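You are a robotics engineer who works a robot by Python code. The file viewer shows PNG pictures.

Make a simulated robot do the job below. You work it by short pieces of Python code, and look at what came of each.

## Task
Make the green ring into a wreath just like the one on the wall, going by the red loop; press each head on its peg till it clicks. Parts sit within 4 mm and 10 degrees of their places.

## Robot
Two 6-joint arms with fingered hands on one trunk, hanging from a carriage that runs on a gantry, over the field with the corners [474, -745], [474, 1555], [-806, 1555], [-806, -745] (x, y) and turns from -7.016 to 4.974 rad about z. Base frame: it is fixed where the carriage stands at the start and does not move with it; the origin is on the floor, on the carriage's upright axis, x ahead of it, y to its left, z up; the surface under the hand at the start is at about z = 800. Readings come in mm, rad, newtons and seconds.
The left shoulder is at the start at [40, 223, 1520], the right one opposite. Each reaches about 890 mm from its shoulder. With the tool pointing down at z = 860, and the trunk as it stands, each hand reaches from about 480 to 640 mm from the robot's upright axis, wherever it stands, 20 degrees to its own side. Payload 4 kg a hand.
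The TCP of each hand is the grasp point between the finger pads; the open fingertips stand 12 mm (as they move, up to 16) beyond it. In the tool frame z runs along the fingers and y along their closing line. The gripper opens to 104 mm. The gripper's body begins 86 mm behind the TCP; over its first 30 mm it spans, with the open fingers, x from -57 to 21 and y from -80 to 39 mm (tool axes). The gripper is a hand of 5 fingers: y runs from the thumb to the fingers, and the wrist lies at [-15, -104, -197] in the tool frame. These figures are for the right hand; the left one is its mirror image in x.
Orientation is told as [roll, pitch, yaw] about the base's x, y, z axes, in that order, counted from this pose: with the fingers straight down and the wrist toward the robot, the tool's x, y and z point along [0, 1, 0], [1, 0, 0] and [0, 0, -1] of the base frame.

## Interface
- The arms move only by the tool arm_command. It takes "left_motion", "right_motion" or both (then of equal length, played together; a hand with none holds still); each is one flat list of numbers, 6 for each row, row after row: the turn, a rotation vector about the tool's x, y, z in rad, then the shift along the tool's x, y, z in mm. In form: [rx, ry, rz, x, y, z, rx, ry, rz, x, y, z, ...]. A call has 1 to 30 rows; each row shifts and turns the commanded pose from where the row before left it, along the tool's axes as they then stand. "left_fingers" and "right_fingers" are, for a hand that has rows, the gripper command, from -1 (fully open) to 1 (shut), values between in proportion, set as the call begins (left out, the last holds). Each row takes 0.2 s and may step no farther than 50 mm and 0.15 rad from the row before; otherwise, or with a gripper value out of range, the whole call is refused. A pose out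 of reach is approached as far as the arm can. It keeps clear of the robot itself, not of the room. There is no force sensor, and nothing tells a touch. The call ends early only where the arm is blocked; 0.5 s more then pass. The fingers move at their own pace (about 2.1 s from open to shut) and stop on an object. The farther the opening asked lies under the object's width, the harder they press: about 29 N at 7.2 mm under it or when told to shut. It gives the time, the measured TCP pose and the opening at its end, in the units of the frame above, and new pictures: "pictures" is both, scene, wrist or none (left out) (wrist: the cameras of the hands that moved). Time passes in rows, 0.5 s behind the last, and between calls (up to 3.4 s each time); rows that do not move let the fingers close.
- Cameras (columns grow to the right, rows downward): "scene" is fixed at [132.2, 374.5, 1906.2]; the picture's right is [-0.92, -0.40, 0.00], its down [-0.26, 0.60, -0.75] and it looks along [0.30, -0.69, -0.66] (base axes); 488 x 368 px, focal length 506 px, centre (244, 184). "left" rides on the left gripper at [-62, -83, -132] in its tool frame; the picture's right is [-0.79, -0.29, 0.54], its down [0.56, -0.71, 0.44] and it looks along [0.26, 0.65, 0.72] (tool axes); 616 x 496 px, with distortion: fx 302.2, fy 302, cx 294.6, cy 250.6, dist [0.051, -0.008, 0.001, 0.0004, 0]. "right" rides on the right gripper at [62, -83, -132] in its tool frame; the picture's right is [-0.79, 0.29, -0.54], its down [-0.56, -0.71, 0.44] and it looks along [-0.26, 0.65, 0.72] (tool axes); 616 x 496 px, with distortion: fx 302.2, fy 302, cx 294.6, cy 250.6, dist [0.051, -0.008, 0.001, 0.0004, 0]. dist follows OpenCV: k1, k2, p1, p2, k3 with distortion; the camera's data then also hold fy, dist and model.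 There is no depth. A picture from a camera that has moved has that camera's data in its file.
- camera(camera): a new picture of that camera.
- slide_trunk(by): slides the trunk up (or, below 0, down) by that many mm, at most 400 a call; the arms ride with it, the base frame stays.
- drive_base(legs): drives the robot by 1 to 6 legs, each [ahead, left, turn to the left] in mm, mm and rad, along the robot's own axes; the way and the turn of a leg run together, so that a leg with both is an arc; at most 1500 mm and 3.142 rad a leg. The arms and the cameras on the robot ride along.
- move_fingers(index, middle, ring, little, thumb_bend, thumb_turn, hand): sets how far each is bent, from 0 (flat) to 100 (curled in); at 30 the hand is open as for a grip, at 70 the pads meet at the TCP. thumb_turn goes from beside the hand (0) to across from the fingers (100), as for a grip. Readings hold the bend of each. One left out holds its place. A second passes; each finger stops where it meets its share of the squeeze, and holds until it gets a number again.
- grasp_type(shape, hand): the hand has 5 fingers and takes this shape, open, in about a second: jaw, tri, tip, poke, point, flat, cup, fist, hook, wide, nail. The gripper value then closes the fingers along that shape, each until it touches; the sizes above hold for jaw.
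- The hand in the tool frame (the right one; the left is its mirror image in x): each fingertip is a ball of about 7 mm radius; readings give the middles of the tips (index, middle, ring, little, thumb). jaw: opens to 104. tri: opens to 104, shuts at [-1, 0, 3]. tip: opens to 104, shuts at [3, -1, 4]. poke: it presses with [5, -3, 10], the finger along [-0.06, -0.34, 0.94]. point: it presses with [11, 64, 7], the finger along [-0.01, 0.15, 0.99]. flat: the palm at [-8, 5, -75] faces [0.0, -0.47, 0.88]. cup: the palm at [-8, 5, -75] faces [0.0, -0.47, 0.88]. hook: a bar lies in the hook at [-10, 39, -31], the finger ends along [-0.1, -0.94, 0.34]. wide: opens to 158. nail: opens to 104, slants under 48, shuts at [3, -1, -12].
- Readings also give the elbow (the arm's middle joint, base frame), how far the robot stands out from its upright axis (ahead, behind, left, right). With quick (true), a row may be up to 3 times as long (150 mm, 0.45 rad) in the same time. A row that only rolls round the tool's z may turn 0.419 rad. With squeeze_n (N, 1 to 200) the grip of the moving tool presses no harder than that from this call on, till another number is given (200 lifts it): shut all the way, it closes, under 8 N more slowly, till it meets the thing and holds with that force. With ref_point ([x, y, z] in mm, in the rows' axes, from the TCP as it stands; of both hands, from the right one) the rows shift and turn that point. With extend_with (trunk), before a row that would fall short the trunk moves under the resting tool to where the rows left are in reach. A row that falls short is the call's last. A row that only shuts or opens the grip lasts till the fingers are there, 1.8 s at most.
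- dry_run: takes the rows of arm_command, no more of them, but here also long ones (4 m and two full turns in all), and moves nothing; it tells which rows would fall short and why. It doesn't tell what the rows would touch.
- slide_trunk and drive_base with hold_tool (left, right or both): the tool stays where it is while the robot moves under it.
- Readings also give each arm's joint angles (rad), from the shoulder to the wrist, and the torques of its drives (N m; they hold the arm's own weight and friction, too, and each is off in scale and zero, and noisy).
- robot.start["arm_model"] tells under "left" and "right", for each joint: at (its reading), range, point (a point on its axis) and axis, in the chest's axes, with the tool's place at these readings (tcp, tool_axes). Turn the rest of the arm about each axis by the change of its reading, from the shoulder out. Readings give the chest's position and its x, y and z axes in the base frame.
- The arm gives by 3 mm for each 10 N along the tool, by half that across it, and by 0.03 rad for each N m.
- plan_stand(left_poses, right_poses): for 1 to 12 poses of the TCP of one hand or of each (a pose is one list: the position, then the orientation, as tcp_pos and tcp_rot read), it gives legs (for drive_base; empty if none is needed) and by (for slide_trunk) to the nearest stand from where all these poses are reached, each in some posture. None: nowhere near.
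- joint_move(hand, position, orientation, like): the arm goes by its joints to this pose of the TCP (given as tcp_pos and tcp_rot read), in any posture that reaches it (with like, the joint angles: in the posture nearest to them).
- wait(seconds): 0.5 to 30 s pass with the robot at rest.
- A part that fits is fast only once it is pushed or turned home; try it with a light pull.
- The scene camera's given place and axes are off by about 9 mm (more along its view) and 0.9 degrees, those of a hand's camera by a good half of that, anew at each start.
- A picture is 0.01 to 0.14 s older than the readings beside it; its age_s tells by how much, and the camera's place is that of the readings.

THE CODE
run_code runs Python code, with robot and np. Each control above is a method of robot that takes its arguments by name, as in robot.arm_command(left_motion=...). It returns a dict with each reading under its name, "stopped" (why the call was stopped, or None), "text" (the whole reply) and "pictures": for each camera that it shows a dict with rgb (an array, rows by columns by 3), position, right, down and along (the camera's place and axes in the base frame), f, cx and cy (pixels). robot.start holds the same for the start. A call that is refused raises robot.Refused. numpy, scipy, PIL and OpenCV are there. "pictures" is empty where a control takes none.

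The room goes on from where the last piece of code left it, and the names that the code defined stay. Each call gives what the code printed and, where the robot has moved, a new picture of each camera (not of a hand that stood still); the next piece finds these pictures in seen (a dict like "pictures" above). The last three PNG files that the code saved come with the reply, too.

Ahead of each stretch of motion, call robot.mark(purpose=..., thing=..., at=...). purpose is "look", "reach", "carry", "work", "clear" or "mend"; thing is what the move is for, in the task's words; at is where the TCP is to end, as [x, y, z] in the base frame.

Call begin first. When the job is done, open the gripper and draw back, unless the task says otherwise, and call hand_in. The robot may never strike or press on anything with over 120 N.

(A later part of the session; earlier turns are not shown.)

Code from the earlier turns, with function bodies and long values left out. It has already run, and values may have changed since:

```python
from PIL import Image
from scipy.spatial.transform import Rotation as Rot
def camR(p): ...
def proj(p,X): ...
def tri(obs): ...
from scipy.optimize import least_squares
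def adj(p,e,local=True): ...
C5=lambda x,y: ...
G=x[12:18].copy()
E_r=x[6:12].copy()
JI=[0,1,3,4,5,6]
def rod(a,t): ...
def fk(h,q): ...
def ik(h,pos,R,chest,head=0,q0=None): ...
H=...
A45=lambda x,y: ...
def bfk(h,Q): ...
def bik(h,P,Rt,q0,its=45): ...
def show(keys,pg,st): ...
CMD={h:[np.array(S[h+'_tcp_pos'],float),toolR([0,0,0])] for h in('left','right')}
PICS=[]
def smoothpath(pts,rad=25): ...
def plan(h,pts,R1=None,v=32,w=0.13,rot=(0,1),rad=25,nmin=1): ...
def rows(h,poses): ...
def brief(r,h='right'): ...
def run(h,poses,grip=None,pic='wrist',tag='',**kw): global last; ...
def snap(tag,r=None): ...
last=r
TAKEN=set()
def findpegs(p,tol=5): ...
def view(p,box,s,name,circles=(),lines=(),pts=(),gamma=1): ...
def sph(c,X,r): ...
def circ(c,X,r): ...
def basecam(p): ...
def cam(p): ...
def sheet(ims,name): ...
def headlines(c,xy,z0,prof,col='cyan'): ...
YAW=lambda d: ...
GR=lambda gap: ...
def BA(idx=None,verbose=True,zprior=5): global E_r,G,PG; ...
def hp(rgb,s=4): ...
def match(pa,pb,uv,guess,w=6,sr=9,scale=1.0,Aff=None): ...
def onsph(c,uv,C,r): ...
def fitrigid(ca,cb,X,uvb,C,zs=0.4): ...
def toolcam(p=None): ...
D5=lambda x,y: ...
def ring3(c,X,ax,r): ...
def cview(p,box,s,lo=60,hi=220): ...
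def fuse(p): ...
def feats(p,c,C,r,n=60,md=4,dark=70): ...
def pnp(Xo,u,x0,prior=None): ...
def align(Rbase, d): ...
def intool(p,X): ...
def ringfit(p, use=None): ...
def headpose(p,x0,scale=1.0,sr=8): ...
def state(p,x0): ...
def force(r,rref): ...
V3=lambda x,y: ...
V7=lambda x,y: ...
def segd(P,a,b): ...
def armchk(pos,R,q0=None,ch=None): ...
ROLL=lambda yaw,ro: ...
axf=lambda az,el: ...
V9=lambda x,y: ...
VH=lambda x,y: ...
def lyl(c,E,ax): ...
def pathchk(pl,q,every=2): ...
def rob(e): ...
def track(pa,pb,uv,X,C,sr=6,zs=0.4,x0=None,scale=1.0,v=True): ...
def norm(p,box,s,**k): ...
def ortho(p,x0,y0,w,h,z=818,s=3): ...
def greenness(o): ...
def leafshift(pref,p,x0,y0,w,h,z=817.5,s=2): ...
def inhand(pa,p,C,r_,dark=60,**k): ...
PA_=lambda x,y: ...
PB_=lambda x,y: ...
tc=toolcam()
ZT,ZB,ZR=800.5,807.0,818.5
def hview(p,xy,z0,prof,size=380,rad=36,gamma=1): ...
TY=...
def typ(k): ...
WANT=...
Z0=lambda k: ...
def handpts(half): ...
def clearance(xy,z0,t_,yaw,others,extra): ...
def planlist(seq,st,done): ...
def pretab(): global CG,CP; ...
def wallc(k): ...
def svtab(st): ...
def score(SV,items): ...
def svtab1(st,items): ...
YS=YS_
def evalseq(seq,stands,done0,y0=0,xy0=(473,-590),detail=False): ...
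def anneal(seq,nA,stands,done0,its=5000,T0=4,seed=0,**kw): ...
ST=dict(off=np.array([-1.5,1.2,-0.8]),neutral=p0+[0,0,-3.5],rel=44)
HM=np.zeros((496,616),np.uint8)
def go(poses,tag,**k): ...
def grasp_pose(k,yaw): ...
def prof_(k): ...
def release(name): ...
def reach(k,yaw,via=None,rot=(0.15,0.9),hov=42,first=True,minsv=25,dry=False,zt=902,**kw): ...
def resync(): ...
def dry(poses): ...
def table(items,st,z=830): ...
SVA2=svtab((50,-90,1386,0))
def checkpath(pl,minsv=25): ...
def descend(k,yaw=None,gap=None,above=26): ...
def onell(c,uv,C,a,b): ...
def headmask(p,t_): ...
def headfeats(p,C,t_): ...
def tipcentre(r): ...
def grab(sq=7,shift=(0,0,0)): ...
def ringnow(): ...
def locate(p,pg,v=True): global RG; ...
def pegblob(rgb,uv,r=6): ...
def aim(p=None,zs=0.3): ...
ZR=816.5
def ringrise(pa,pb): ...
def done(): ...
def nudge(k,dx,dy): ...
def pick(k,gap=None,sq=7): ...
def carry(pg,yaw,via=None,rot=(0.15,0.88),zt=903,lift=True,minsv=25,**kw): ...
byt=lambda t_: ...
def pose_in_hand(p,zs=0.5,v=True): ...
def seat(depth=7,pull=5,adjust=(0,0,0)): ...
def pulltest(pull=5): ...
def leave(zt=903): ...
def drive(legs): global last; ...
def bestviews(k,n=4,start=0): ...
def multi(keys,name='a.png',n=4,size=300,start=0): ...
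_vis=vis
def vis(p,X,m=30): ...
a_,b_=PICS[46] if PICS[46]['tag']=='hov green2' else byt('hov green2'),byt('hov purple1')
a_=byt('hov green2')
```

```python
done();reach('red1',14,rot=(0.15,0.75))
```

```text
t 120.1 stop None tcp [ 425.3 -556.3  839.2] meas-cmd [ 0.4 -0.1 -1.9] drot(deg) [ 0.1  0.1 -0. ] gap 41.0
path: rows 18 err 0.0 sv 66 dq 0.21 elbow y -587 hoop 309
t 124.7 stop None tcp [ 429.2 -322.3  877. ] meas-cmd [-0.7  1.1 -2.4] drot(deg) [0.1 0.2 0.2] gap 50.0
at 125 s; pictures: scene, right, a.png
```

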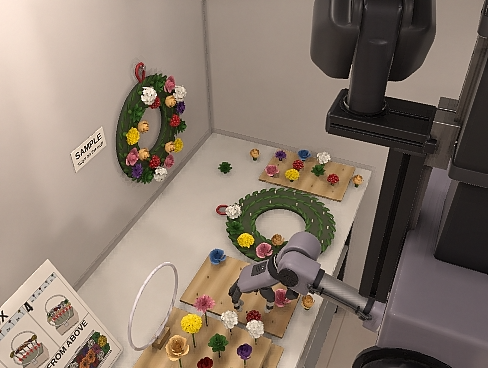

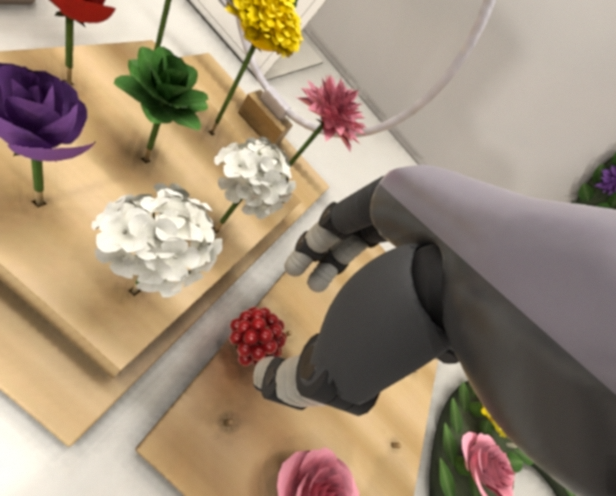

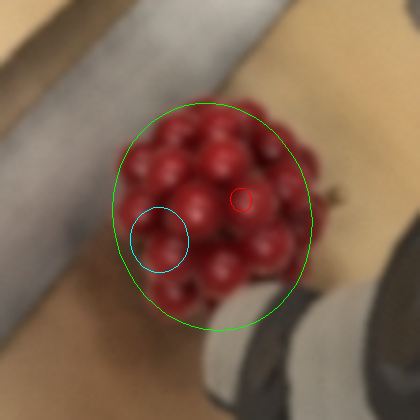

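```python
TY['red']=(18.5,26,13)
print({int(y):round(clearance(ringnow()[18,:2],ZR,'red',y,[(ringnow()[i,:2],ZR,WANT[i]) for i in TAKEN],4)) for y in range(20,80,10)})
if pick('red1',gap=50):carry(18,45,rot=(0.3,0.85))
```

```text
{20: 19, 30: 18, 40: 17, 50: 12, 60: 7, 70: 3}
path: rows 4 err 0.0 sv 87 dq 0.05 elbow y -298 hoop 301
t 126.0 stop None tcp [ 430.2 -323.7  835.7] meas-cmd [-0.4  0.3 -3.6] drot(deg) [0.1 0.2 0.2] gap 50.0
head in tool [-1.  -1.7  3.5]
t 128.1 stop None tcp [ 430.  -323.6  835.7] meas-cmd [-0.6  0.4 -3.6] drot(deg) [0.1 0.2 0.2] gap 29.4
track n 38 of 38 cost 6 shift [-0.6  0.8 -0.2] rot [ 1.7  0.4 -0.1] sd [0.8 1.  0.5]
centre [-1.6 -0.9  3.3] foot [-1.4 -1.6 29.3] tips: centre, r, z [-1.9 -0.8 17.2  3.7] gap 29.4
GRIP OK
path: rows 15 err 0.0 sv 47 dq 0.28 elbow y -631 hoop 302
t 131.6 stop None tcp [ 401.3 -641.9  875.9] meas-cmd [-1.1  1.3 -3.5] drot(deg) [-0.1  0.1 -0. ] gap 29.3
track n 30 of 38 cost 10 shift [-0.6  0.1 -0.1] rot [ 5.  -0.3  1.7] sd [1.  1.2 0.6]
centre [-1.5 -1.6  3.4] foot [-1.7 -3.8 29.3] tips: centre, r, z [-1.9 -0.8 17.2  3.7] gap 29.3
pegs seen [8, 15, 18] shift at peg [-1.7  2.5  0.1] turn 0.03 cost 2.4
to go [ -0.2   3.  -22.1]
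tilt 3.3
at 132 s; pictures: scene, right, b.png, a.png
```

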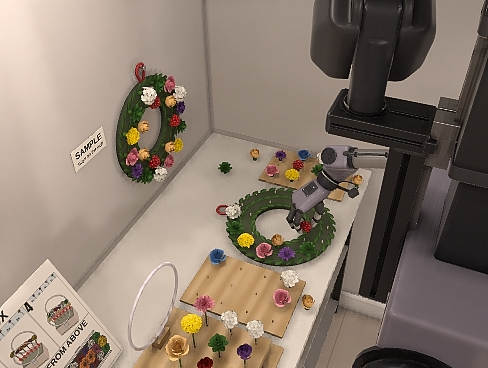

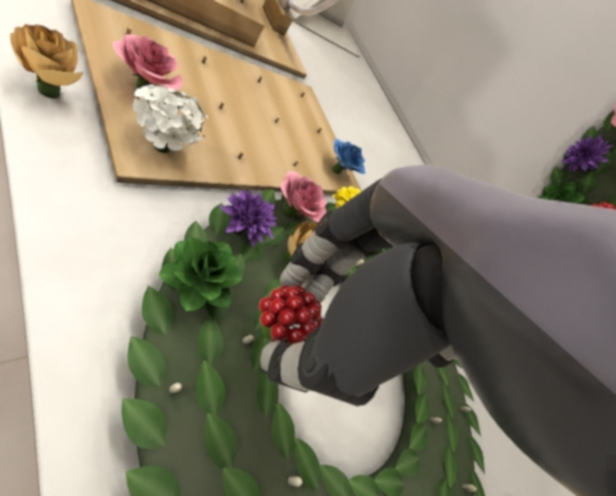

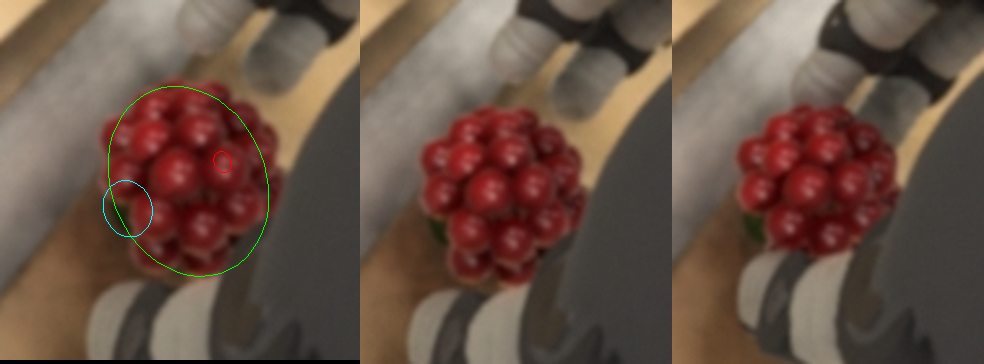

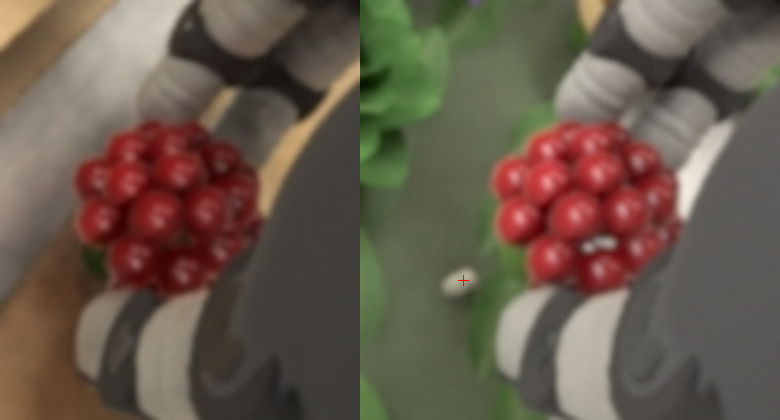

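```python
def useclosed():
    ST['x']=None;pose_in_hand(ST['closed'],0.4,False);print('foot',ST['foot'],'to go',ST['hp']['R']@(ST['pk']-ST['foot']))
useclosed();ok=seat()
left=[(H[n],Z0(n),typ(n)) for n in H if n not in('white1','red1')]
print('white1',{int(y):(int(v),round(clearance(H['white1'],ZB,'white',y,left,6))) for y,v in zip(YS,SVA2['white1']) if y%10==0 and -70<=y<=50})
print(8,{int(y):(int(v),round(clearance(ringnow()[8,:2],ZR,'white',y,[(ringnow()[i,:2],ZR,WANT[i]) for i in TAKEN|{18}],4))) for y,v in zip(YS,SVA2[8]) if y%10==0 and -90<=y<=-30})
```

```text
foot [-1.5 -1.5 29.4] to go [ -1.7   1.3 -22.1]
t 133.3 stop None tcp [ 401.3 -642.5  842.8] meas-cmd [ 0.5 -0.6  1.5] drot(deg) [-0.1  0.1 -0. ] gap 29.7
press force [-2.   1.7  7.9] went down -32.7 seat at -31.1 slip [-0.3  0.9  1. ] [1.2 0.4 1. ]
t 134.1 stop None tcp [ 400.3 -641.3  850.5] meas-cmd [-0.5  0.6 -2.8] drot(deg) [-0.3  0.2 -0.1] gap 28.8
pull force [ 0.  -1.1 -1.5] hand rose 7.5 rise against the ring (-0.0, 45) head in grip [-0.2 -0.   1.3] tilt 2.4
HOLDS
white1 {-70: (91, 0), -60: (88, 5), -50: (85, 11), -40: (83, 17), -30: (79, 17), -20: (74, 19), -10: (70, 23), 0: (67, 28), 10: (65, 28), 20: (63, 22), 30: (61, 16), 40: (58, 10), 50: (57, 5)}
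8 {-90: (65, 5), -80: (61, 10), -70: (56, 16), -60: (49, 21), -50: (37, 15), -40: (21, 9), -30: (0, 3)}
at 134 s; pictures: scene, right, b.png
```

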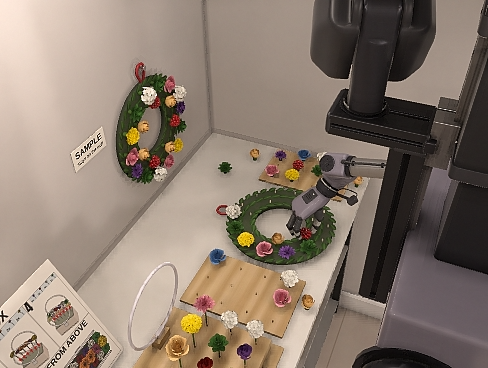

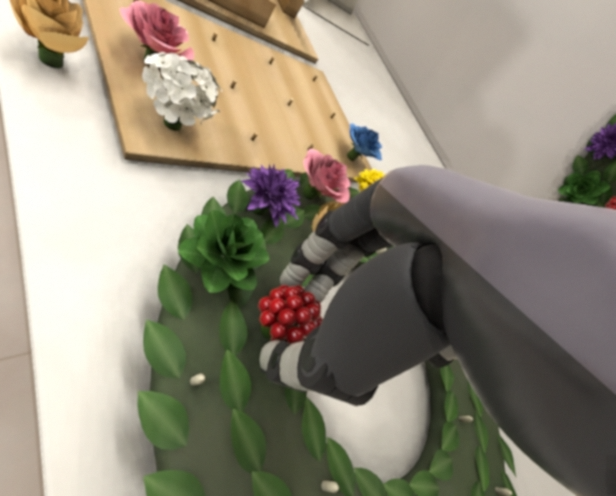

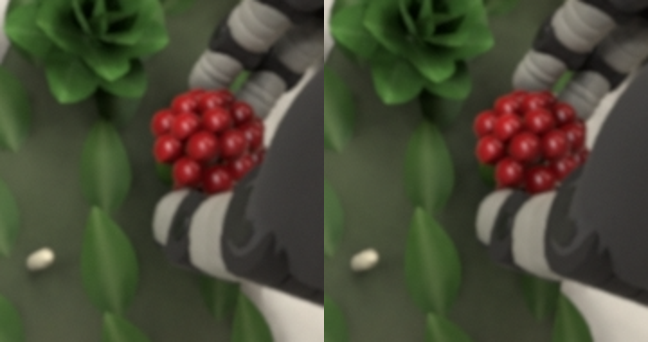

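```python
ST['rel']+=3;done();reach('white1',-10,rot=(0.45,0.97),w=0.14)
```

```text
t 135.0 stop None tcp [ 400.6 -641.7  846.3] meas-cmd [-0.2  0.2 -2. ] drot(deg) [-0.2  0.1 -0.1] gap 28.8
path: rows 17 err 0.0 sv 34 dq 0.41 elbow y -640 hoop 394
t 139.7 stop None tcp [ 391.4 -472.2  883.9] meas-cmd [ 1.5  0.7 -2.4] drot(deg) [-0.1  0.   0.1] gap 39.6
at 140 s; pictures: scene, right, a.png
```

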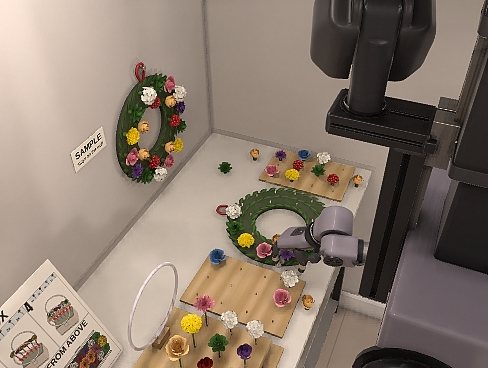

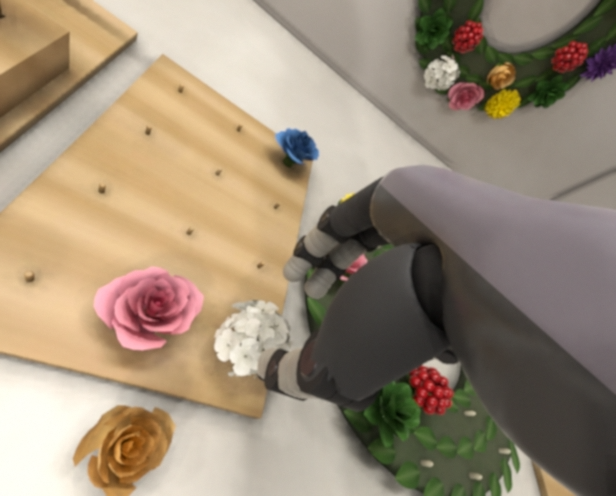

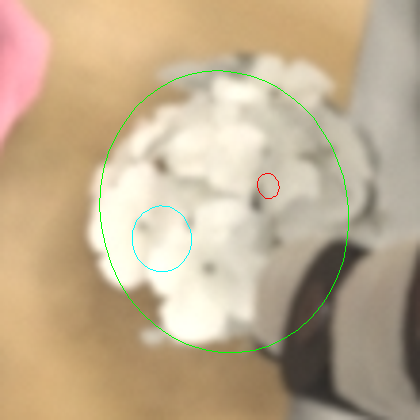

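```python
TY['white']=(23.5,30.5,16.5)
if pick('white1',gap=60):carry(8,-66,rot=(0.12,0.62),zt=906,w=0.14)
```

```text
path: rows 4 err 0.0 sv 80 dq 0.05 elbow y -463 hoop 386
t 141.0 stop None tcp [ 390.2 -472.8  841.8] meas-cmd [ 1.  -0.7 -2.7] drot(deg) [-0.  -0.1  0.3] gap 60.6
head in tool [ 0.  -2.3  3.9]
t 142.9 stop None tcp [ 390.1 -472.7  841.8] meas-cmd [ 0.9 -0.6 -2.7] drot(deg) [ 0.1 -0.1  0.3] gap 41.5
track n 36 of 37 cost 16 shift [-0.9  2.4 -0.4] rot [ 2.7 -2.9  0.6] sd [0.5 0.7 0.3]
centre [-0.9  0.2  3.5] foot [-2.5 -1.3 33.9] tips: centre, r, z [-1.7 -2.  22.3  3.9] gap 41.5
GRIP OK
path: rows 17 err 0.0 sv 58 dq 0.16 elbow y -565 hoop 386
t 146.8 stop None tcp [ 351.6 -654.3  883.5] meas-cmd [ 0.8 -0.3 -1.1] drot(deg) [0.  0.2 0.3] gap 40.9
track n 30 of 37 cost 20 shift [-0.7  2.7 -0.5] rot [ 3.8 -4.8  2. ] sd [0.6 0.8 0.4]
centre [-0.7  0.4  3.4] foot [-3.3 -1.7 33.8] tips: centre, r, z [ 0.4 -1.6 22.7  3.7] gap 40.9
pegs seen [2, 4, 5, 8, 14, 15, 16, 17] shift at peg [-0.9  0.8  0.1] turn -0.04 cost 2.0
to go [ -0.4   0.4 -25.5]
tilt 2.3
at 147 s; pictures: scene, right, b.png, a.png
```

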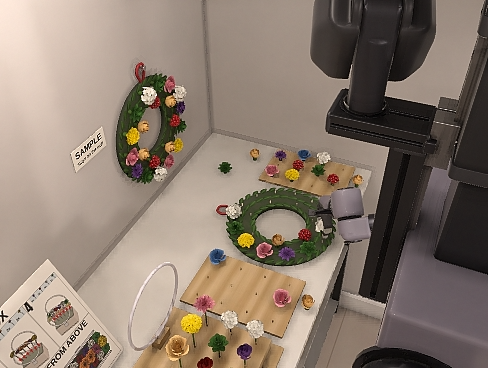

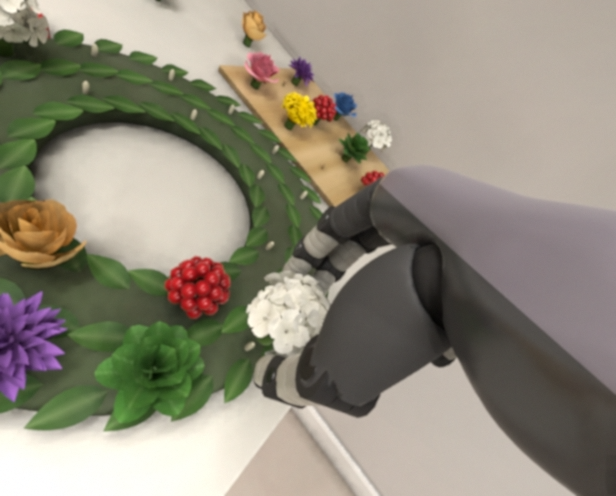

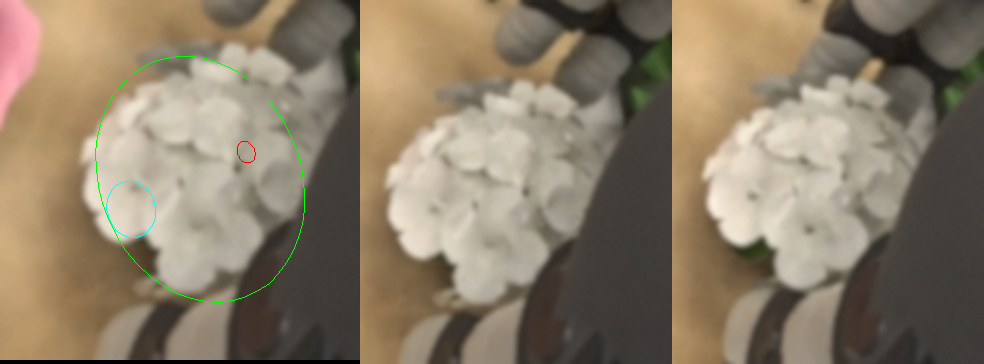

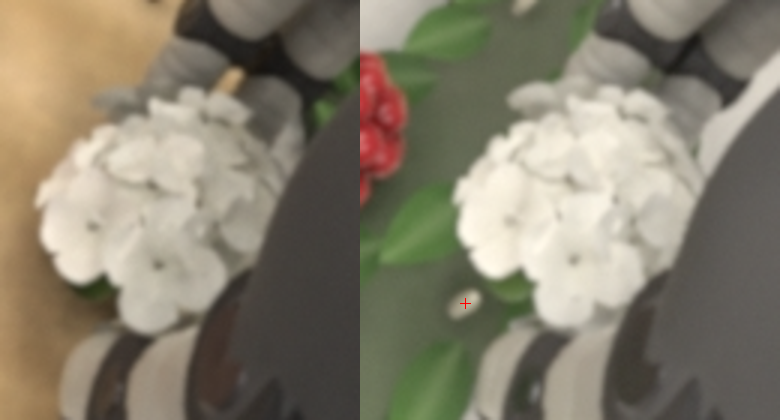

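```python
print(ring3(tc,ST['foot'],ST['d'],6).max(0),ring3(tc,ST['foot']+[0.6,-1.6,0],ST['d'],6).max(0),ring3(tc,ST['foot']+[0.6,-1.6,0],ST['d'],6).min(0))
ok=seat(adjust=(0.6,-1.6,0))
left=[(H[n],Z0(n),typ(n)) for n in H if n not in('white1','orA')]
print('orA',{int(y):(int(v),round(clearance(H['orA'],ZT,'orange',y,left,6))) for y,v in zip(YS,SVA2['orA']) if y%10==0 and -90<=y<=0})
print(20,{int(y):(int(v),round(clearance(ringnow()[20,:2],ZR,'orange',y,[(ringnow()[i,:2],ZR,WANT[i]) for i in TAKEN|{8}],3))) for y,v in zip(YS,SVA2[20]) if y%10==0 and -110<=y<=70})
```

```text
[275.4 343.5] [273.8 345.4] [256.5 326.4]
t 148.8 stop None tcp [ 350.6 -655.3  840.4] meas-cmd [ 0.   0.  -2.8] drot(deg) [ 0.1  0.  -0.2] gap 32.4
press force [ 1.6 -2.1 -1.8] went down -43.1 seat at -34.4 slip [ 0.6  2.8 -0.5] [ 1.1  7.1 -3.6]
CHECK
orA {-90: (0, 34), -80: (0, 38), -70: (0, 33), -60: (82, 28), -50: (80, 22), -40: (79, 16), -30: (77, 11), -20: (71, 5), -10: (65, 1), 0: (61, -1)}
20 {-110: (56, -3), -100: (70, -6), -90: (81, -7), -80: (90, -6), -70: (95, -4), -60: (95, 0), -50: (93, 4), -40: (89, 7), -30: (85, 2), -20: (80, -1), -10: (74, -2), 0: (70, -3), 10: (66, -2), 20: (63, -2), 30: (56, -3), 40: (44, -3), 50: (22, -2), 60: (0, -5), 70: (0, -5)}
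at 149 s; pictures: scene, right, a.png
```

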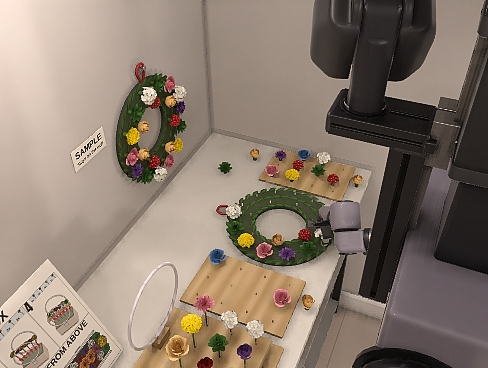

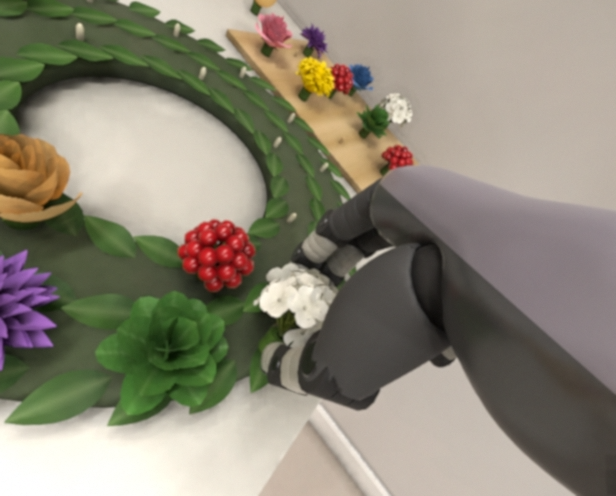

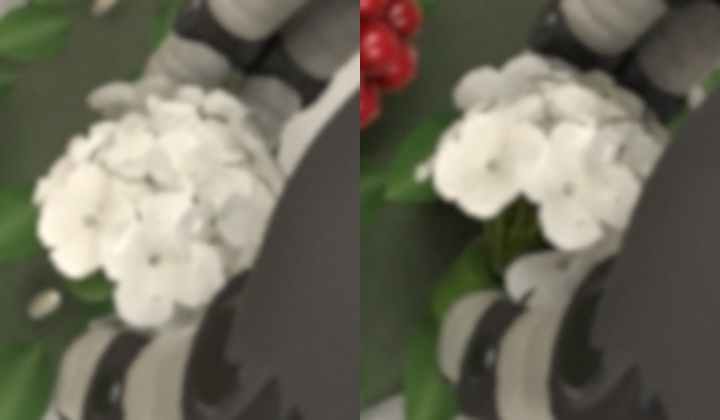

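```python
pp=ST['pp'];X=locate(pp,8);pk=intool(pp,X);dv=pp['R'].T@[0,0,-1.];print('peg in tool',pk,pp['r']['right_fingertips'],tipcentre(pp['r']))
base=pk+dv*(G[2]-ZR)
x0=np.r_[0,5,-11,0.15,0,0];x=track(ST['at'],pp,ST['u'],ST['X'],ST['C'],zs=4,x0=x0,sr=10);x=track(ST['at'],pp,ST['u'],ST['X'],ST['C'],zs=4,x0=x,sr=5)
d=Rot.from_rotvec(x[3:]).apply(ST['d0']);ft=ST['C']+x[:3]+30.5*d;print('centre',ST['C']+x[:3],'foot',ft,'seat',base,'tilt',np.degrees(np.arccos(d@dv)))
L=[(ring3(tc,base-s*dv,dv,6),'cyan') for s in(0,12)]+[(ring3(tc,ft-s*d,d,6),'red') for s in(0,12)]
sheet([view(pp,(240,255,345,375),6,None,gamma=0.6),view(pp,(240,255,345,375),6,None,gamma=0.6,lines=L)],'a.png')
view(robot.camera(camera='scene')['pictures']['scene'],(290,200,360,265),10,'b.png')
```

```text
pegs seen [5, 14, 15, 16, 17] shift at peg [-0.7  0.5 -0.3] turn -0.04 cost 1.5
peg in tool [-0.7 -2.9 16.6] [[6.8, 21.4, 4.9], [-10.2, 19.4, 3.2], [-26.6, -3.9, -65.8], [-43.3, -6.7, -71.1], [0.7, -25.7, 3.4]] [ 0.9 -1.8 16.9  3.8]
track n 9 of 37 cost 27 shift [  1.7   7.6 -11.7] rot [2.9 1.9 3.8] sd [1.7 2.5 1.5]
track n 5 of 37 cost 6 shift [  4.9  12.9 -14.6] rot [ -7.9   0.  -10.4] sd [2.4 2.6 1.7]
centre [  4.9  10.6 -10.7] foot [ 5.3 14.8 19.6] seat [-1.1 -3.2 24.1] tilt 11.014745220805013
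at 149 s; pictures: a.png, b.png
```

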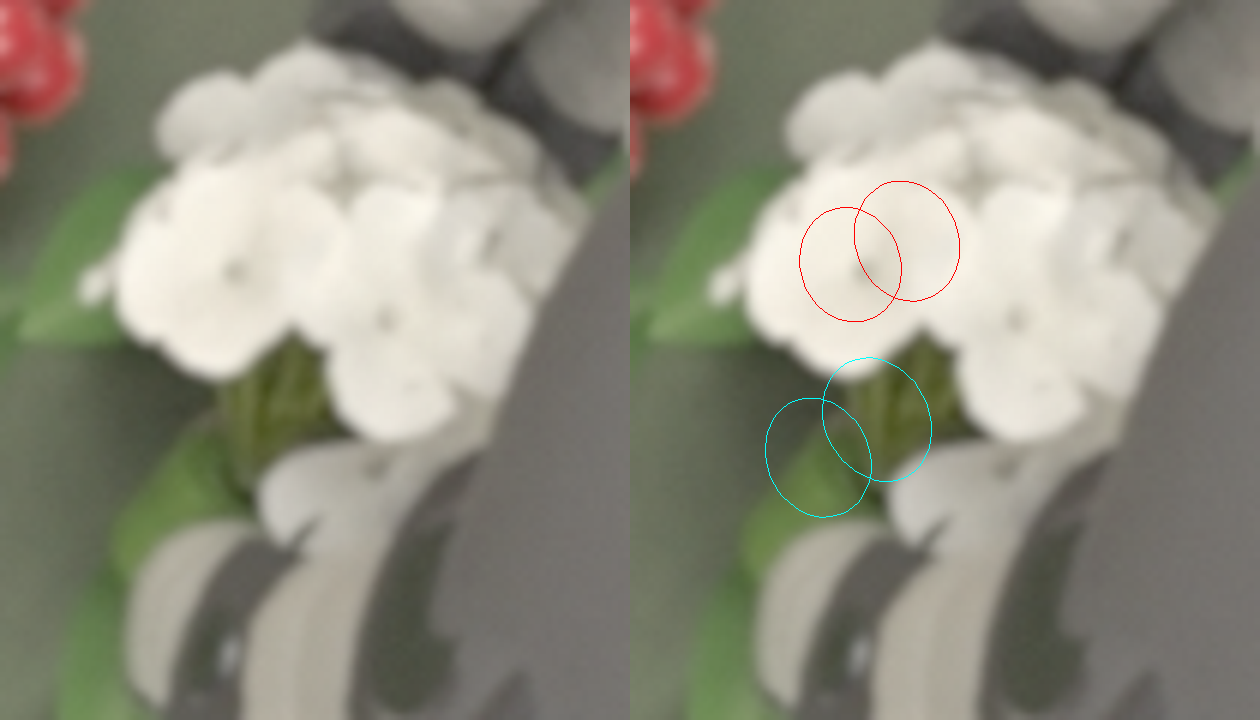

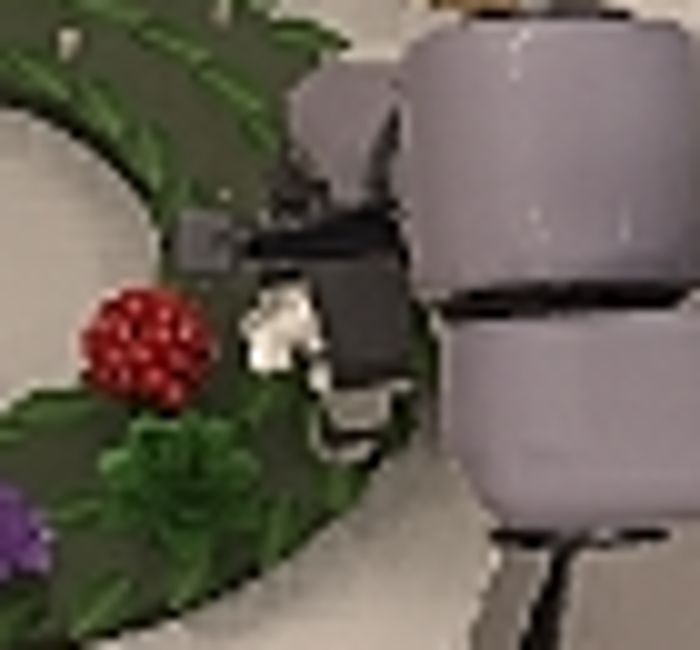

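```python
sheet([cview(ST['hov'],(208,292,298,382),6,150,255),cview(ST['at'],(240,265,340,365),5.4,110,220),cview(ST['hp'],(240,260,340,360),5.4,140,255)],'a.png')
cview(pp,(248,255,348,355),7,120,250).save('b.png')
```

```text
at 149 s; pictures: a.png, b.png
```

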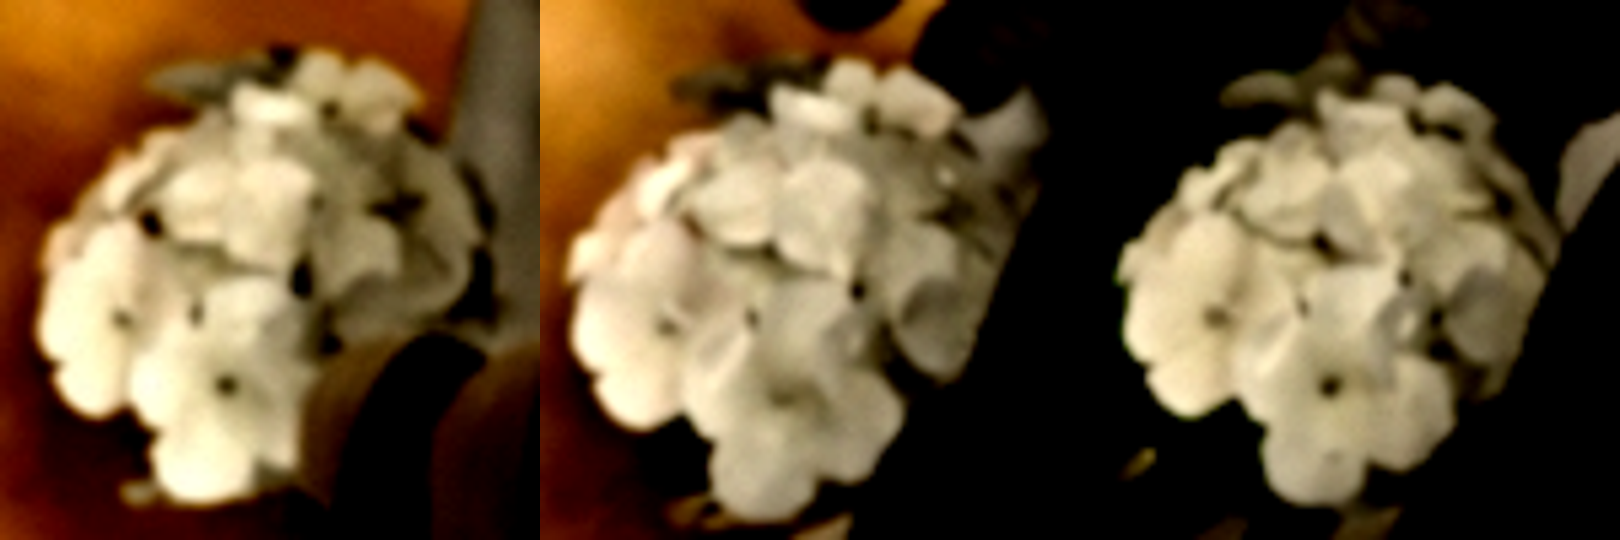

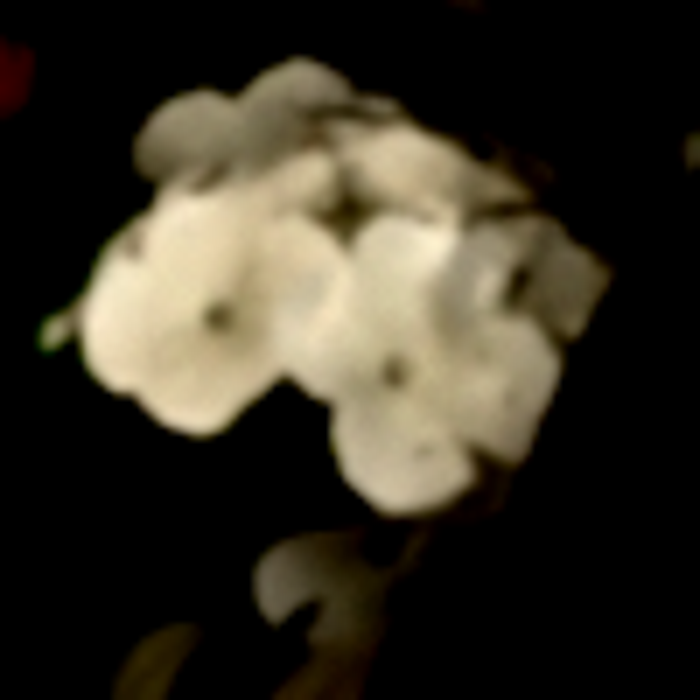

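```python
M=[((122,319),(127,326),(136,317),(219,317)),((227,385),(243,398),(250,385),(395,373)),((197,313),(212,317),(223,304),(347,228)),((328,343),(352,335),(355,320),(518,283)),((150,78),(130,88),(142,92),(137,155)),((130,413),(145,415),(157,398),(287,378)),((255,465),(277,480),(288,463),(473,450)),((301,277),(317,290),(325,277),(460,212)),((55,365),(52,372),(67,365),(135,397))]
cv=lambda q,o,s:np.array([o[0]+q[0]/s-.5,o[1]+q[1]/s-.5])
uh=np.array([cv(m[0],(208,292),6) for m in M]);ua=np.array([cv(m[1],(240,265),5.4) for m in M]);up_=np.array([cv(m[2],(240,260),5.4) for m in M]);un=np.array([cv(m[3],(248,255),7) for m in M])
Cw=np.r_[H['white1'],ZB+30.5];pa=ST['at'];ch_,ca_=adj(ST['hov'],E_r),adj(pa,E_r)
X0_=np.array([(tri([(ch_,a),(ca_,b)])[0]-Cw)@pa['R'] for a,b in zip(uh,ua)]);print(np.c_[X0_,np.linalg.norm(X0_,axis=1)])
def res(x):
    X=x[12:].reshape(-1,3);W=X@pa['R'].T+Cw;o=[(proj(ch_,W)-uh).ravel()/0.6,(proj(ca_,W)-ua).ravel()/0.6]
    for s,u in((x[:6],up_),(x[6:12],un)):o.append((proj(tc,X@Rot.from_rotvec(s[3:]).as_matrix().T+s[:3])-u).ravel()/0.7)
    return np.r_[rob(np.concatenate(o)),(np.linalg.norm(X,axis=1)-20)/4,(x[:3]-[-0.7,0,3.4])/2,(x[6:9]-[0,0,-13])/[3,3,6]]
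f=least_squares(res,np.r_[-0.7,0,3.4,0,0,0,0,0,-13,0.3,0,0,X0_.ravel()]);x=f.x;sd=np.sqrt(np.diag(np.linalg.inv(f.jac.T@f.jac)))
for s,e in((x[:6],sd[:6]),(x[6:12],sd[6:12])):
    d=Rot.from_rotvec(s[3:]).apply(ST['d0']);print('centre',s[:3],'rot',np.degrees(s[3:]),'sd',e[:3],np.degrees(e[3:]),'foot',s[:3]+30.5*d)
print(f.cost);Cn=x[6:9];ft=Cn+30.5*d
L=[(ring3(tc,base-s*dv,dv,3),'cyan') for s in(0,12)]+[(ring3(tc,ft-s*d,d,6),'red') for s in(0,12)]+[(sph(tc,Cn,23),'yellow')]
view(pp,(240,255,345,375),6,'a.png',gamma=0.5,lines=L)
```

```text
[[ 14.3 -13.2  -5.2  20.1]
 [  2.9 -15.5 -10.   18.7]
 [  9.8 -12.  -13.   20.2]
 [ -0.3 -11.1 -21.7  24.3]
 [ 20.9  15.6   4.9  26.6]
 [ 11.2 -22.3 -10.6  27.1]
 [ -2.5 -21.1 -11.2  24.1]
 [  1.4  -4.  -14.   14.6]
 [ 16.7 -17.8   1.7  24.5]]
centre [-0.   1.3  3.9] rot [ 1.3 -2.   0.6] sd [0.5 0.9 1.3] [1.6 1.6 1.1] foot [-1.1  0.6 34.4]
centre [ 2.   0.8 -9.2] rot [28.4 -7.5  2.8] sd [0.8 1.6 2.1] [4.1 1.9 1.9] foot [ -1.4 -13.8  17.3]
11.47801900346047
at 149 s; pictures: a.png
```

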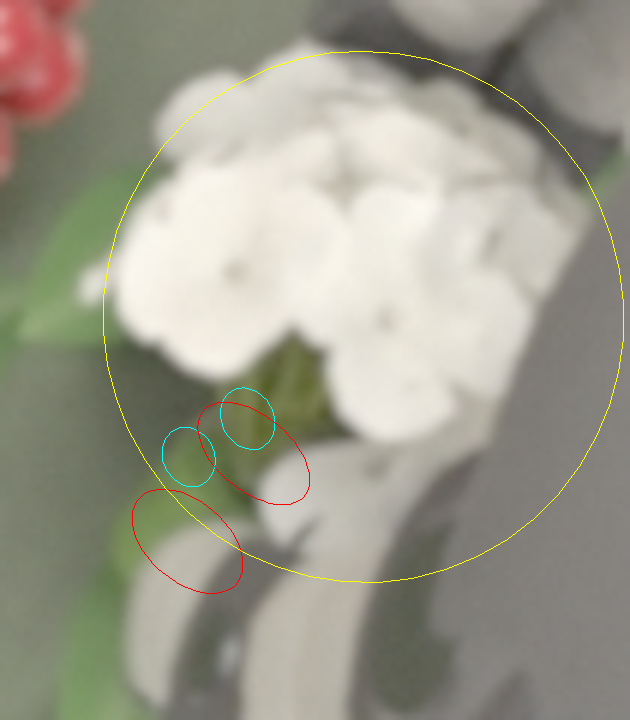

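```python
foot=ft.copy();dW=d.copy();p0,Ra=CMD['right']
for yw in(-66,-50,-80):
    Rn=align(YAW(yw),dW);tg=ringnow()[8]+[0,0,22]-Rn@foot;print(yw,tg,armchk(tg,Rn,q0=np.array(last['right_joint angles'])[JI],ch=np.array(last['chest position'])))
    W=handpts(24)[:,:3]@Rn.T+tg-[0,0,27];print('  lowest',(W[:,2]-handpts(24)[:,3]).min(),[ (i,round((np.linalg.norm(W-ringnow()[i]-[0,0,18],axis=1)-handpts(24)[:,3]).min()-TY[WANT[i]][0])) for i in(9,18,10)])
```

```text
-66 [ 350.1 -657.7  867.8] ('err 0.0 sv 73 margin 0.60 hoop: fore 430 wrist 430 cam 353 camz 951 wristz 966', [-0.55, 0.51, 1.6, -0.9, -0.96, 2.06])
  lowest 818.2129774718788 [(9, 17), (18, 22), (10, 80)]
-50 [ 351.2 -657.4  867.8] ('err 0.0 sv 53 margin 0.47 hoop: fore 480 wrist 452 cam 389 camz 951 wristz 966', [-0.68, 0.66, 1.56, -1.05, -0.71, 2.27])
  lowest 818.2129774718788 [(9, 26), (18, 15), (10, 91)]
-80 [ 349.2 -657.8  867.8] ('err 0.0 sv 89 margin 0.73 hoop: fore 385 wrist 385 cam 327 camz 951 wristz 966', [-0.42, 0.41, 1.57, -0.86, -1.19, 2.0])
  lowest 818.2129774718788 [(9, 8), (18, 29), (10, 68)]
at 149 s; pictures: none, as the robot has not moved
```

```python
Rn=align(YAW(-66),dW);rv=Rot.from_matrix(Ra.T@Rn).as_rotvec();f0=p0+Ra@foot;f1=f0+pp['R']@(pk-foot)+[0,0,22]
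robot.mark(purpose='mend',thing='white head, stand it upright over its peg',at=[350,-658,868])
pl=[]
for a,b,c_ in[(0,0.15,0),(0.1,0.5,0.05),(0.32,0.85,0.3),(0.56,1,0.6),(0.8,1,0.85),(0.95,1,0.97),(1,1,1)]:
    Ri=Ra@Rot.from_rotvec(rv*a).as_matrix();pl.append((f0+(f1-f0)*[c_,c_,b]-Ri@foot,Ri))
checkpath(pl);p=go(pl,'upright p8');X=locate(p,8);pk=intool(p,X);print(p['r']['right_fingertips'],'to go',p['R']@(pk-foot))
dv=p['R'].T@[0,0,-1.];L=[(ring3(tc,foot-s*dW,dW,6),'red') for s in(0,12)]
sheet([view(pp,(235,255,345,385),5,None,gamma=0.55),view(p,(235,255,345,385),5,None,gamma=0.55),view(p,(235,255,345,385),5,None,gamma=0.55,lines=L,pts=[(proj(tc,pk)[0],'cyan')])],'a.png')
```

```text
path: rows 7 err 0.0 sv 73 dq 0.19 elbow y -529 hoop 430
t 150.5 stop None tcp [ 350.5 -658.   869.3] meas-cmd [-0.  -0.7 -0.9] drot(deg) [-0.  -0.1 -0.1] gap 32.1
pegs seen [8, 14, 15, 16, 17] shift at peg [-0.8  0.8 -0.5] turn -0.15 cost 1.5
[[6.8, 21.4, 4.9], [-10.2, 19.4, 3.2], [-26.6, -3.9, -65.8], [-43.3, -6.7, -71.1], [1.0, -24.6, 2.8]] to go [ -0.6   0.7 -23.4]
at 150 s; pictures: scene, right, a.png
```

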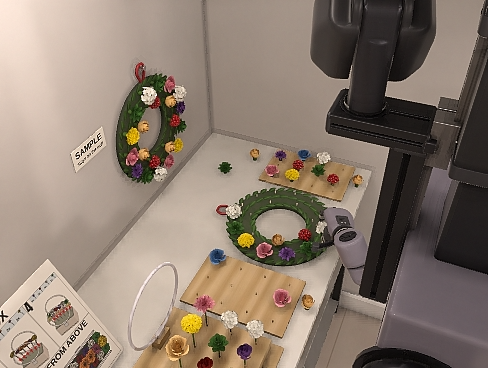

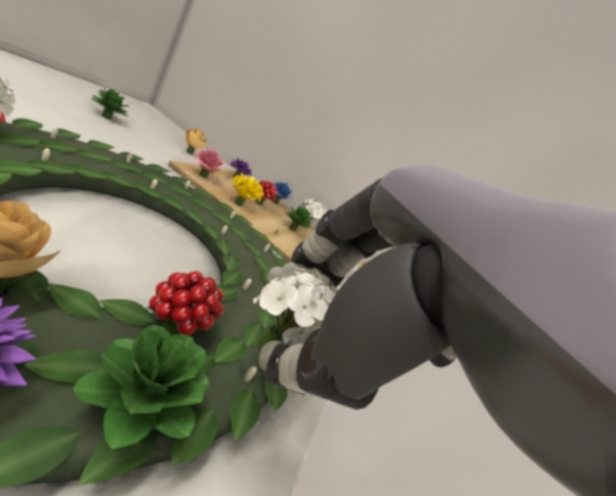

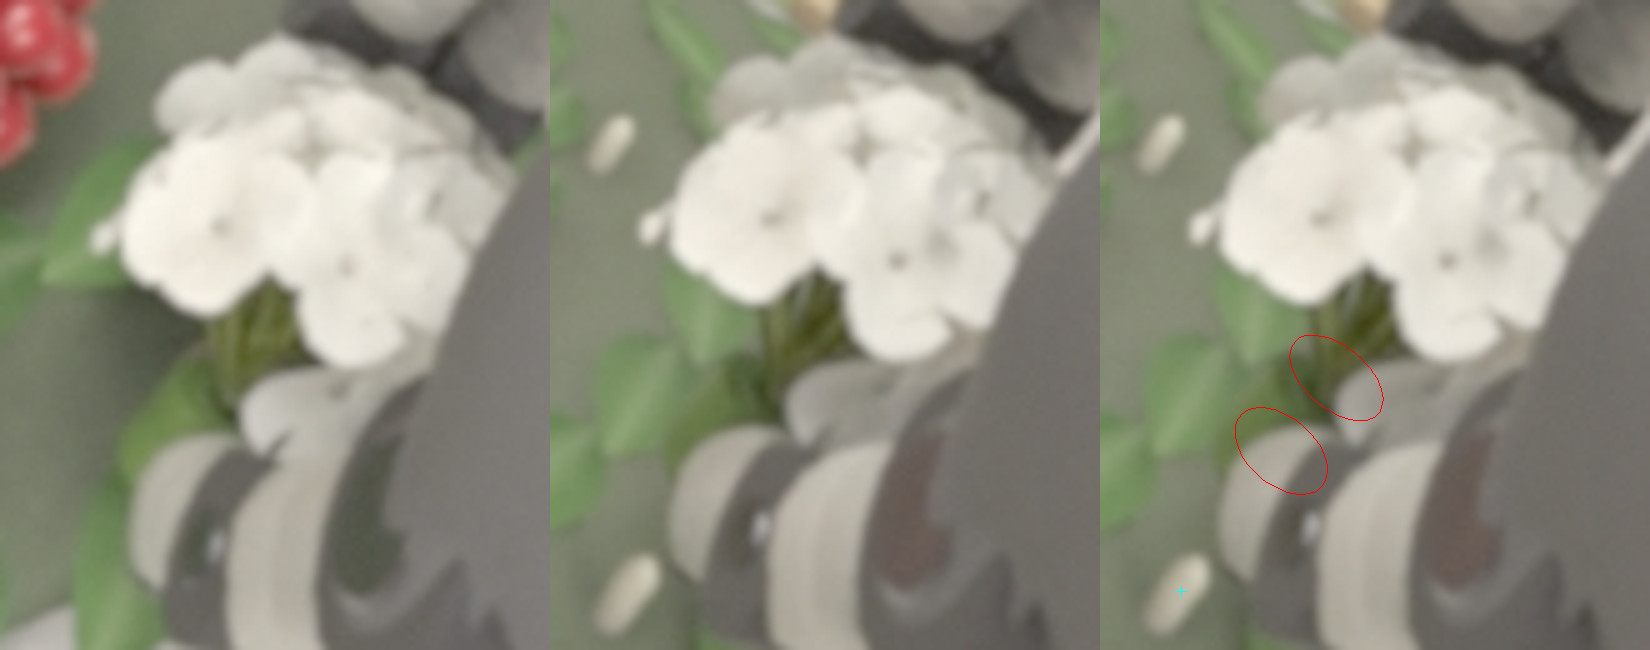

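```python
pu_=PICS[-1]
def gview(p,box,s,**k):
    a=p['rgb'].astype(float);a=np.clip(a/110,0,1)**0.7;return view(dict(p,rgb=(a*255).astype(np.uint8)),box,s,None,**k)
sheet([gview(ST['closed'],(250,325,285,355),13),gview(ST['hp'],(250,325,285,355),13)],'a.png')
sheet([gview(pp,(250,315,290,360),13),gview(pu_,(250,315,290,360),13)],'b.png')
```

```text
at 150 s; pictures: a.png, b.png
```

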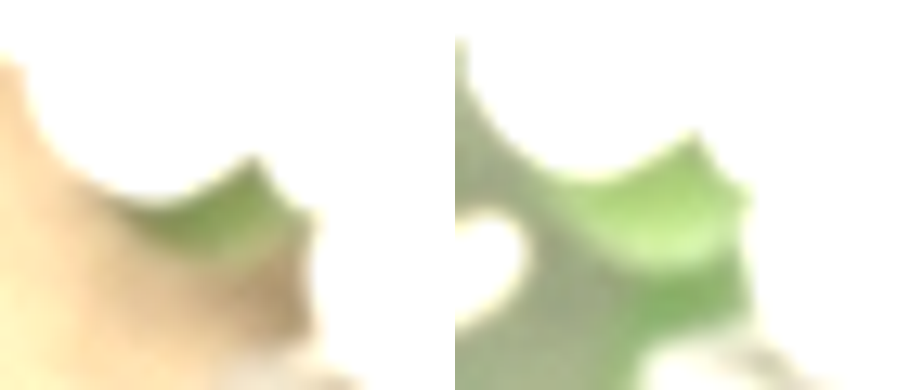

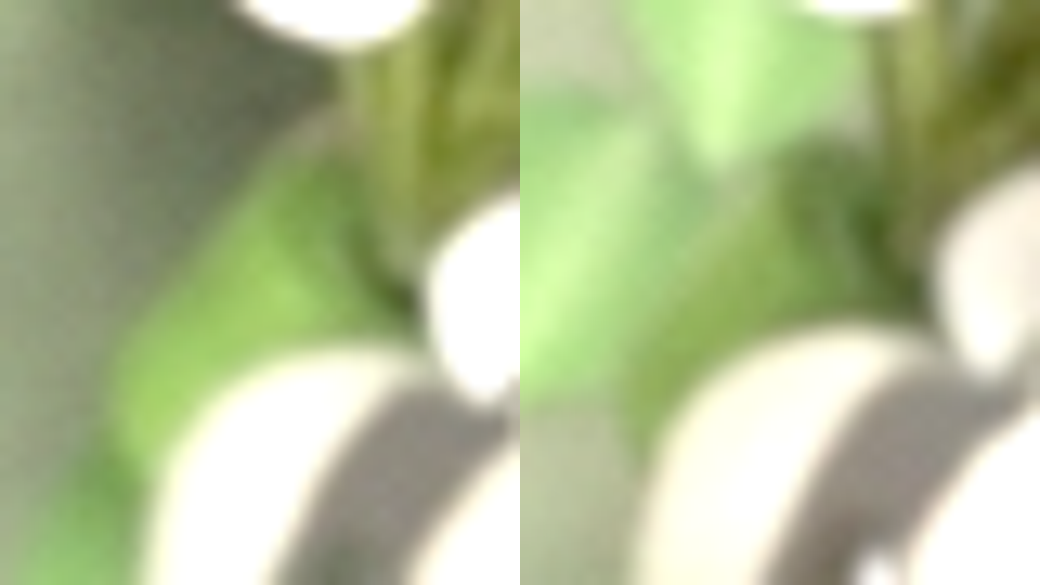

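```python
m2=match(pp,pu_,un,un,w=6,sr=4);print(np.median(m2[:,:2]-un,0));sh=np.median(m2[:,:2]-un,0)
def res(x):
    X=x[15:].reshape(-1,3);Fo=x[12:15];W=X@pa['R'].T+Cw;o=[(proj(ch_,W)-uh).ravel()/0.6,(proj(ca_,W)-ua).ravel()/0.6];e=[]
    for s,u,fu in((x[:6],up_,(266,335.3)),(x[6:12],un,(266.8,349.5))):
        Rm=Rot.from_rotvec(s[3:]).as_matrix();o.append((proj(tc,X@Rm.T+s[:3])-u).ravel()/0.7);e.append((proj(tc,Rm@Fo+s[:3])[0]-fu)/0.7)
    e.append((proj(tc,Rm@(Fo-12.5*ST['d0'])+s[:3])[0]-(280.3,333.7))/1.0)
    return np.r_[rob(np.concatenate(o)),np.concatenate(e),(np.linalg.norm(X,axis=1)-20)/4,(x[:3]-[-0.7,-1.2,3.4])/1.2,(x[6:9]-[0,0,-12])/[2.5,2.5,5],(Fo-30.5*ST['d0'])/[1,1,1.3]]
f=least_squares(res,np.r_[x[:12],0,0,30.5,X0_.ravel()]);y=f.x;Cov=np.linalg.inv(f.jac.T@f.jac)
ff=lambda y:Rot.from_rotvec(y[9:12]).apply(y[12:15])+y[6:9];Jf=np.array([(ff(y+1e-4*e)-ff(y))/1e-4 for e in np.eye(len(y))]).T
print(f.cost,'centre',y[6:9],'rot',np.degrees(y[9:12]),'foot',ff(y),np.sqrt(np.diag(Jf@Cov@Jf.T)),'Fo',y[12:15],'hp foot',Rot.from_rotvec(y[3:6]).apply(y[12:15])+y[:3])
foot=ff(y)+camR(tc)@np.r_[sh*165/302,0];dW=Rot.from_rotvec(y[9:12]).apply(ST['d0']);print('foot',foot,'to go',pu_['R']@(pk-foot),'tilt',pu_['R']@dW)
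W=handpts(24);print('lowest finger under the foot',((W[:,:3]-foot)@pu_['R'].T)[:,2].__sub__(W[:,3]).min())
```

```text
[-0.1 -1.3]
15.513138870960104 centre [ 1.4 -0.3 -7.3] rot [32.6 -4.9  5.4] foot [ -0.7 -17.   18.1] [0.8 1.  2. ] Fo [-0.5 -0.2 30.4] hp foot [-2.8 -2.9 33.5]
foot [ -0.3 -16.5  17.8] to go [ -0.8  -1.9 -21.8] tilt [ 0.   0.1 -1. ]
lowest finger under the foot 0.8669381695153167
at 150 s; pictures: none, as the robot has not moved
```

```python
p0,R=CMD['right'];dl=pu_['R']@(pk-foot);dz=dl[2]-(G[2]-ZR)+1.0
robot.mark(purpose='mend',thing='white head, onto its peg',at=[float(a) for a in pu_['T']+[dl[0],dl[1],dz]])
p=go([(p0+[dl[0]*a,dl[1]*a,z],R) for a,z in zip([0.6,1,1,1,1,1],[-3,-9,-15,-20,-24.5,dz])],'on p8');print(p['r']['right_fingertips'],force(p['r'],pu_['r']))
m3=match(pu_,p,un+sh,un+sh,w=6,sr=8);print(m3[:,:2]-un-sh);X=locate(p,8);pk2=intool(p,X);print('peg - foot',p['R']@(pk2-foot))
dv=p['R'].T@[0,0,-1.];base=pk2+dv*(G[2]-ZR)
sheet([view(pu_,(235,255,345,385),4,None,gamma=0.55),view(p,(235,255,345,385),4,None,gamma=0.5),view(p,(235,255,345,385),4,None,gamma=0.5,lines=[(ring3(tc,base-s*dv,dv,3),'cyan') for s in(0,12)])],'a.png')
```

```text
t 152.7 stop None tcp [ 349.5 -659.   840.6] meas-cmd [-0.2  0.1 -1.3] drot(deg) [ 0.2 -0.2 -0.1] gap 28.5
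[[7.0, 21.0, 3.8], [-10.0, 17.9, 2.1], [-26.6, -3.9, -65.8], [-43.3, -6.7, -71.1], [-0.2, -21.8, 1.9]] [-0.5  0.9  1.2]
[[-1.  -2.3]
 [-0.8 -3.6]
 [-1.9 -4.5]
 [-0.8 -6.6]
 [ 1.  -6.3]
 [-1.6 -1.2]
 [-0.  -4.3]
 [-1.5 -7.4]
 [-1.3 -1.1]]
pegs seen [14, 15, 16, 17] shift at peg [-0.1  0.3 -0.6] turn 0.01 cost 1.2
peg - foot [-0.3 -0.5  6.4]
at 153 s; pictures: scene, right, a.png
```

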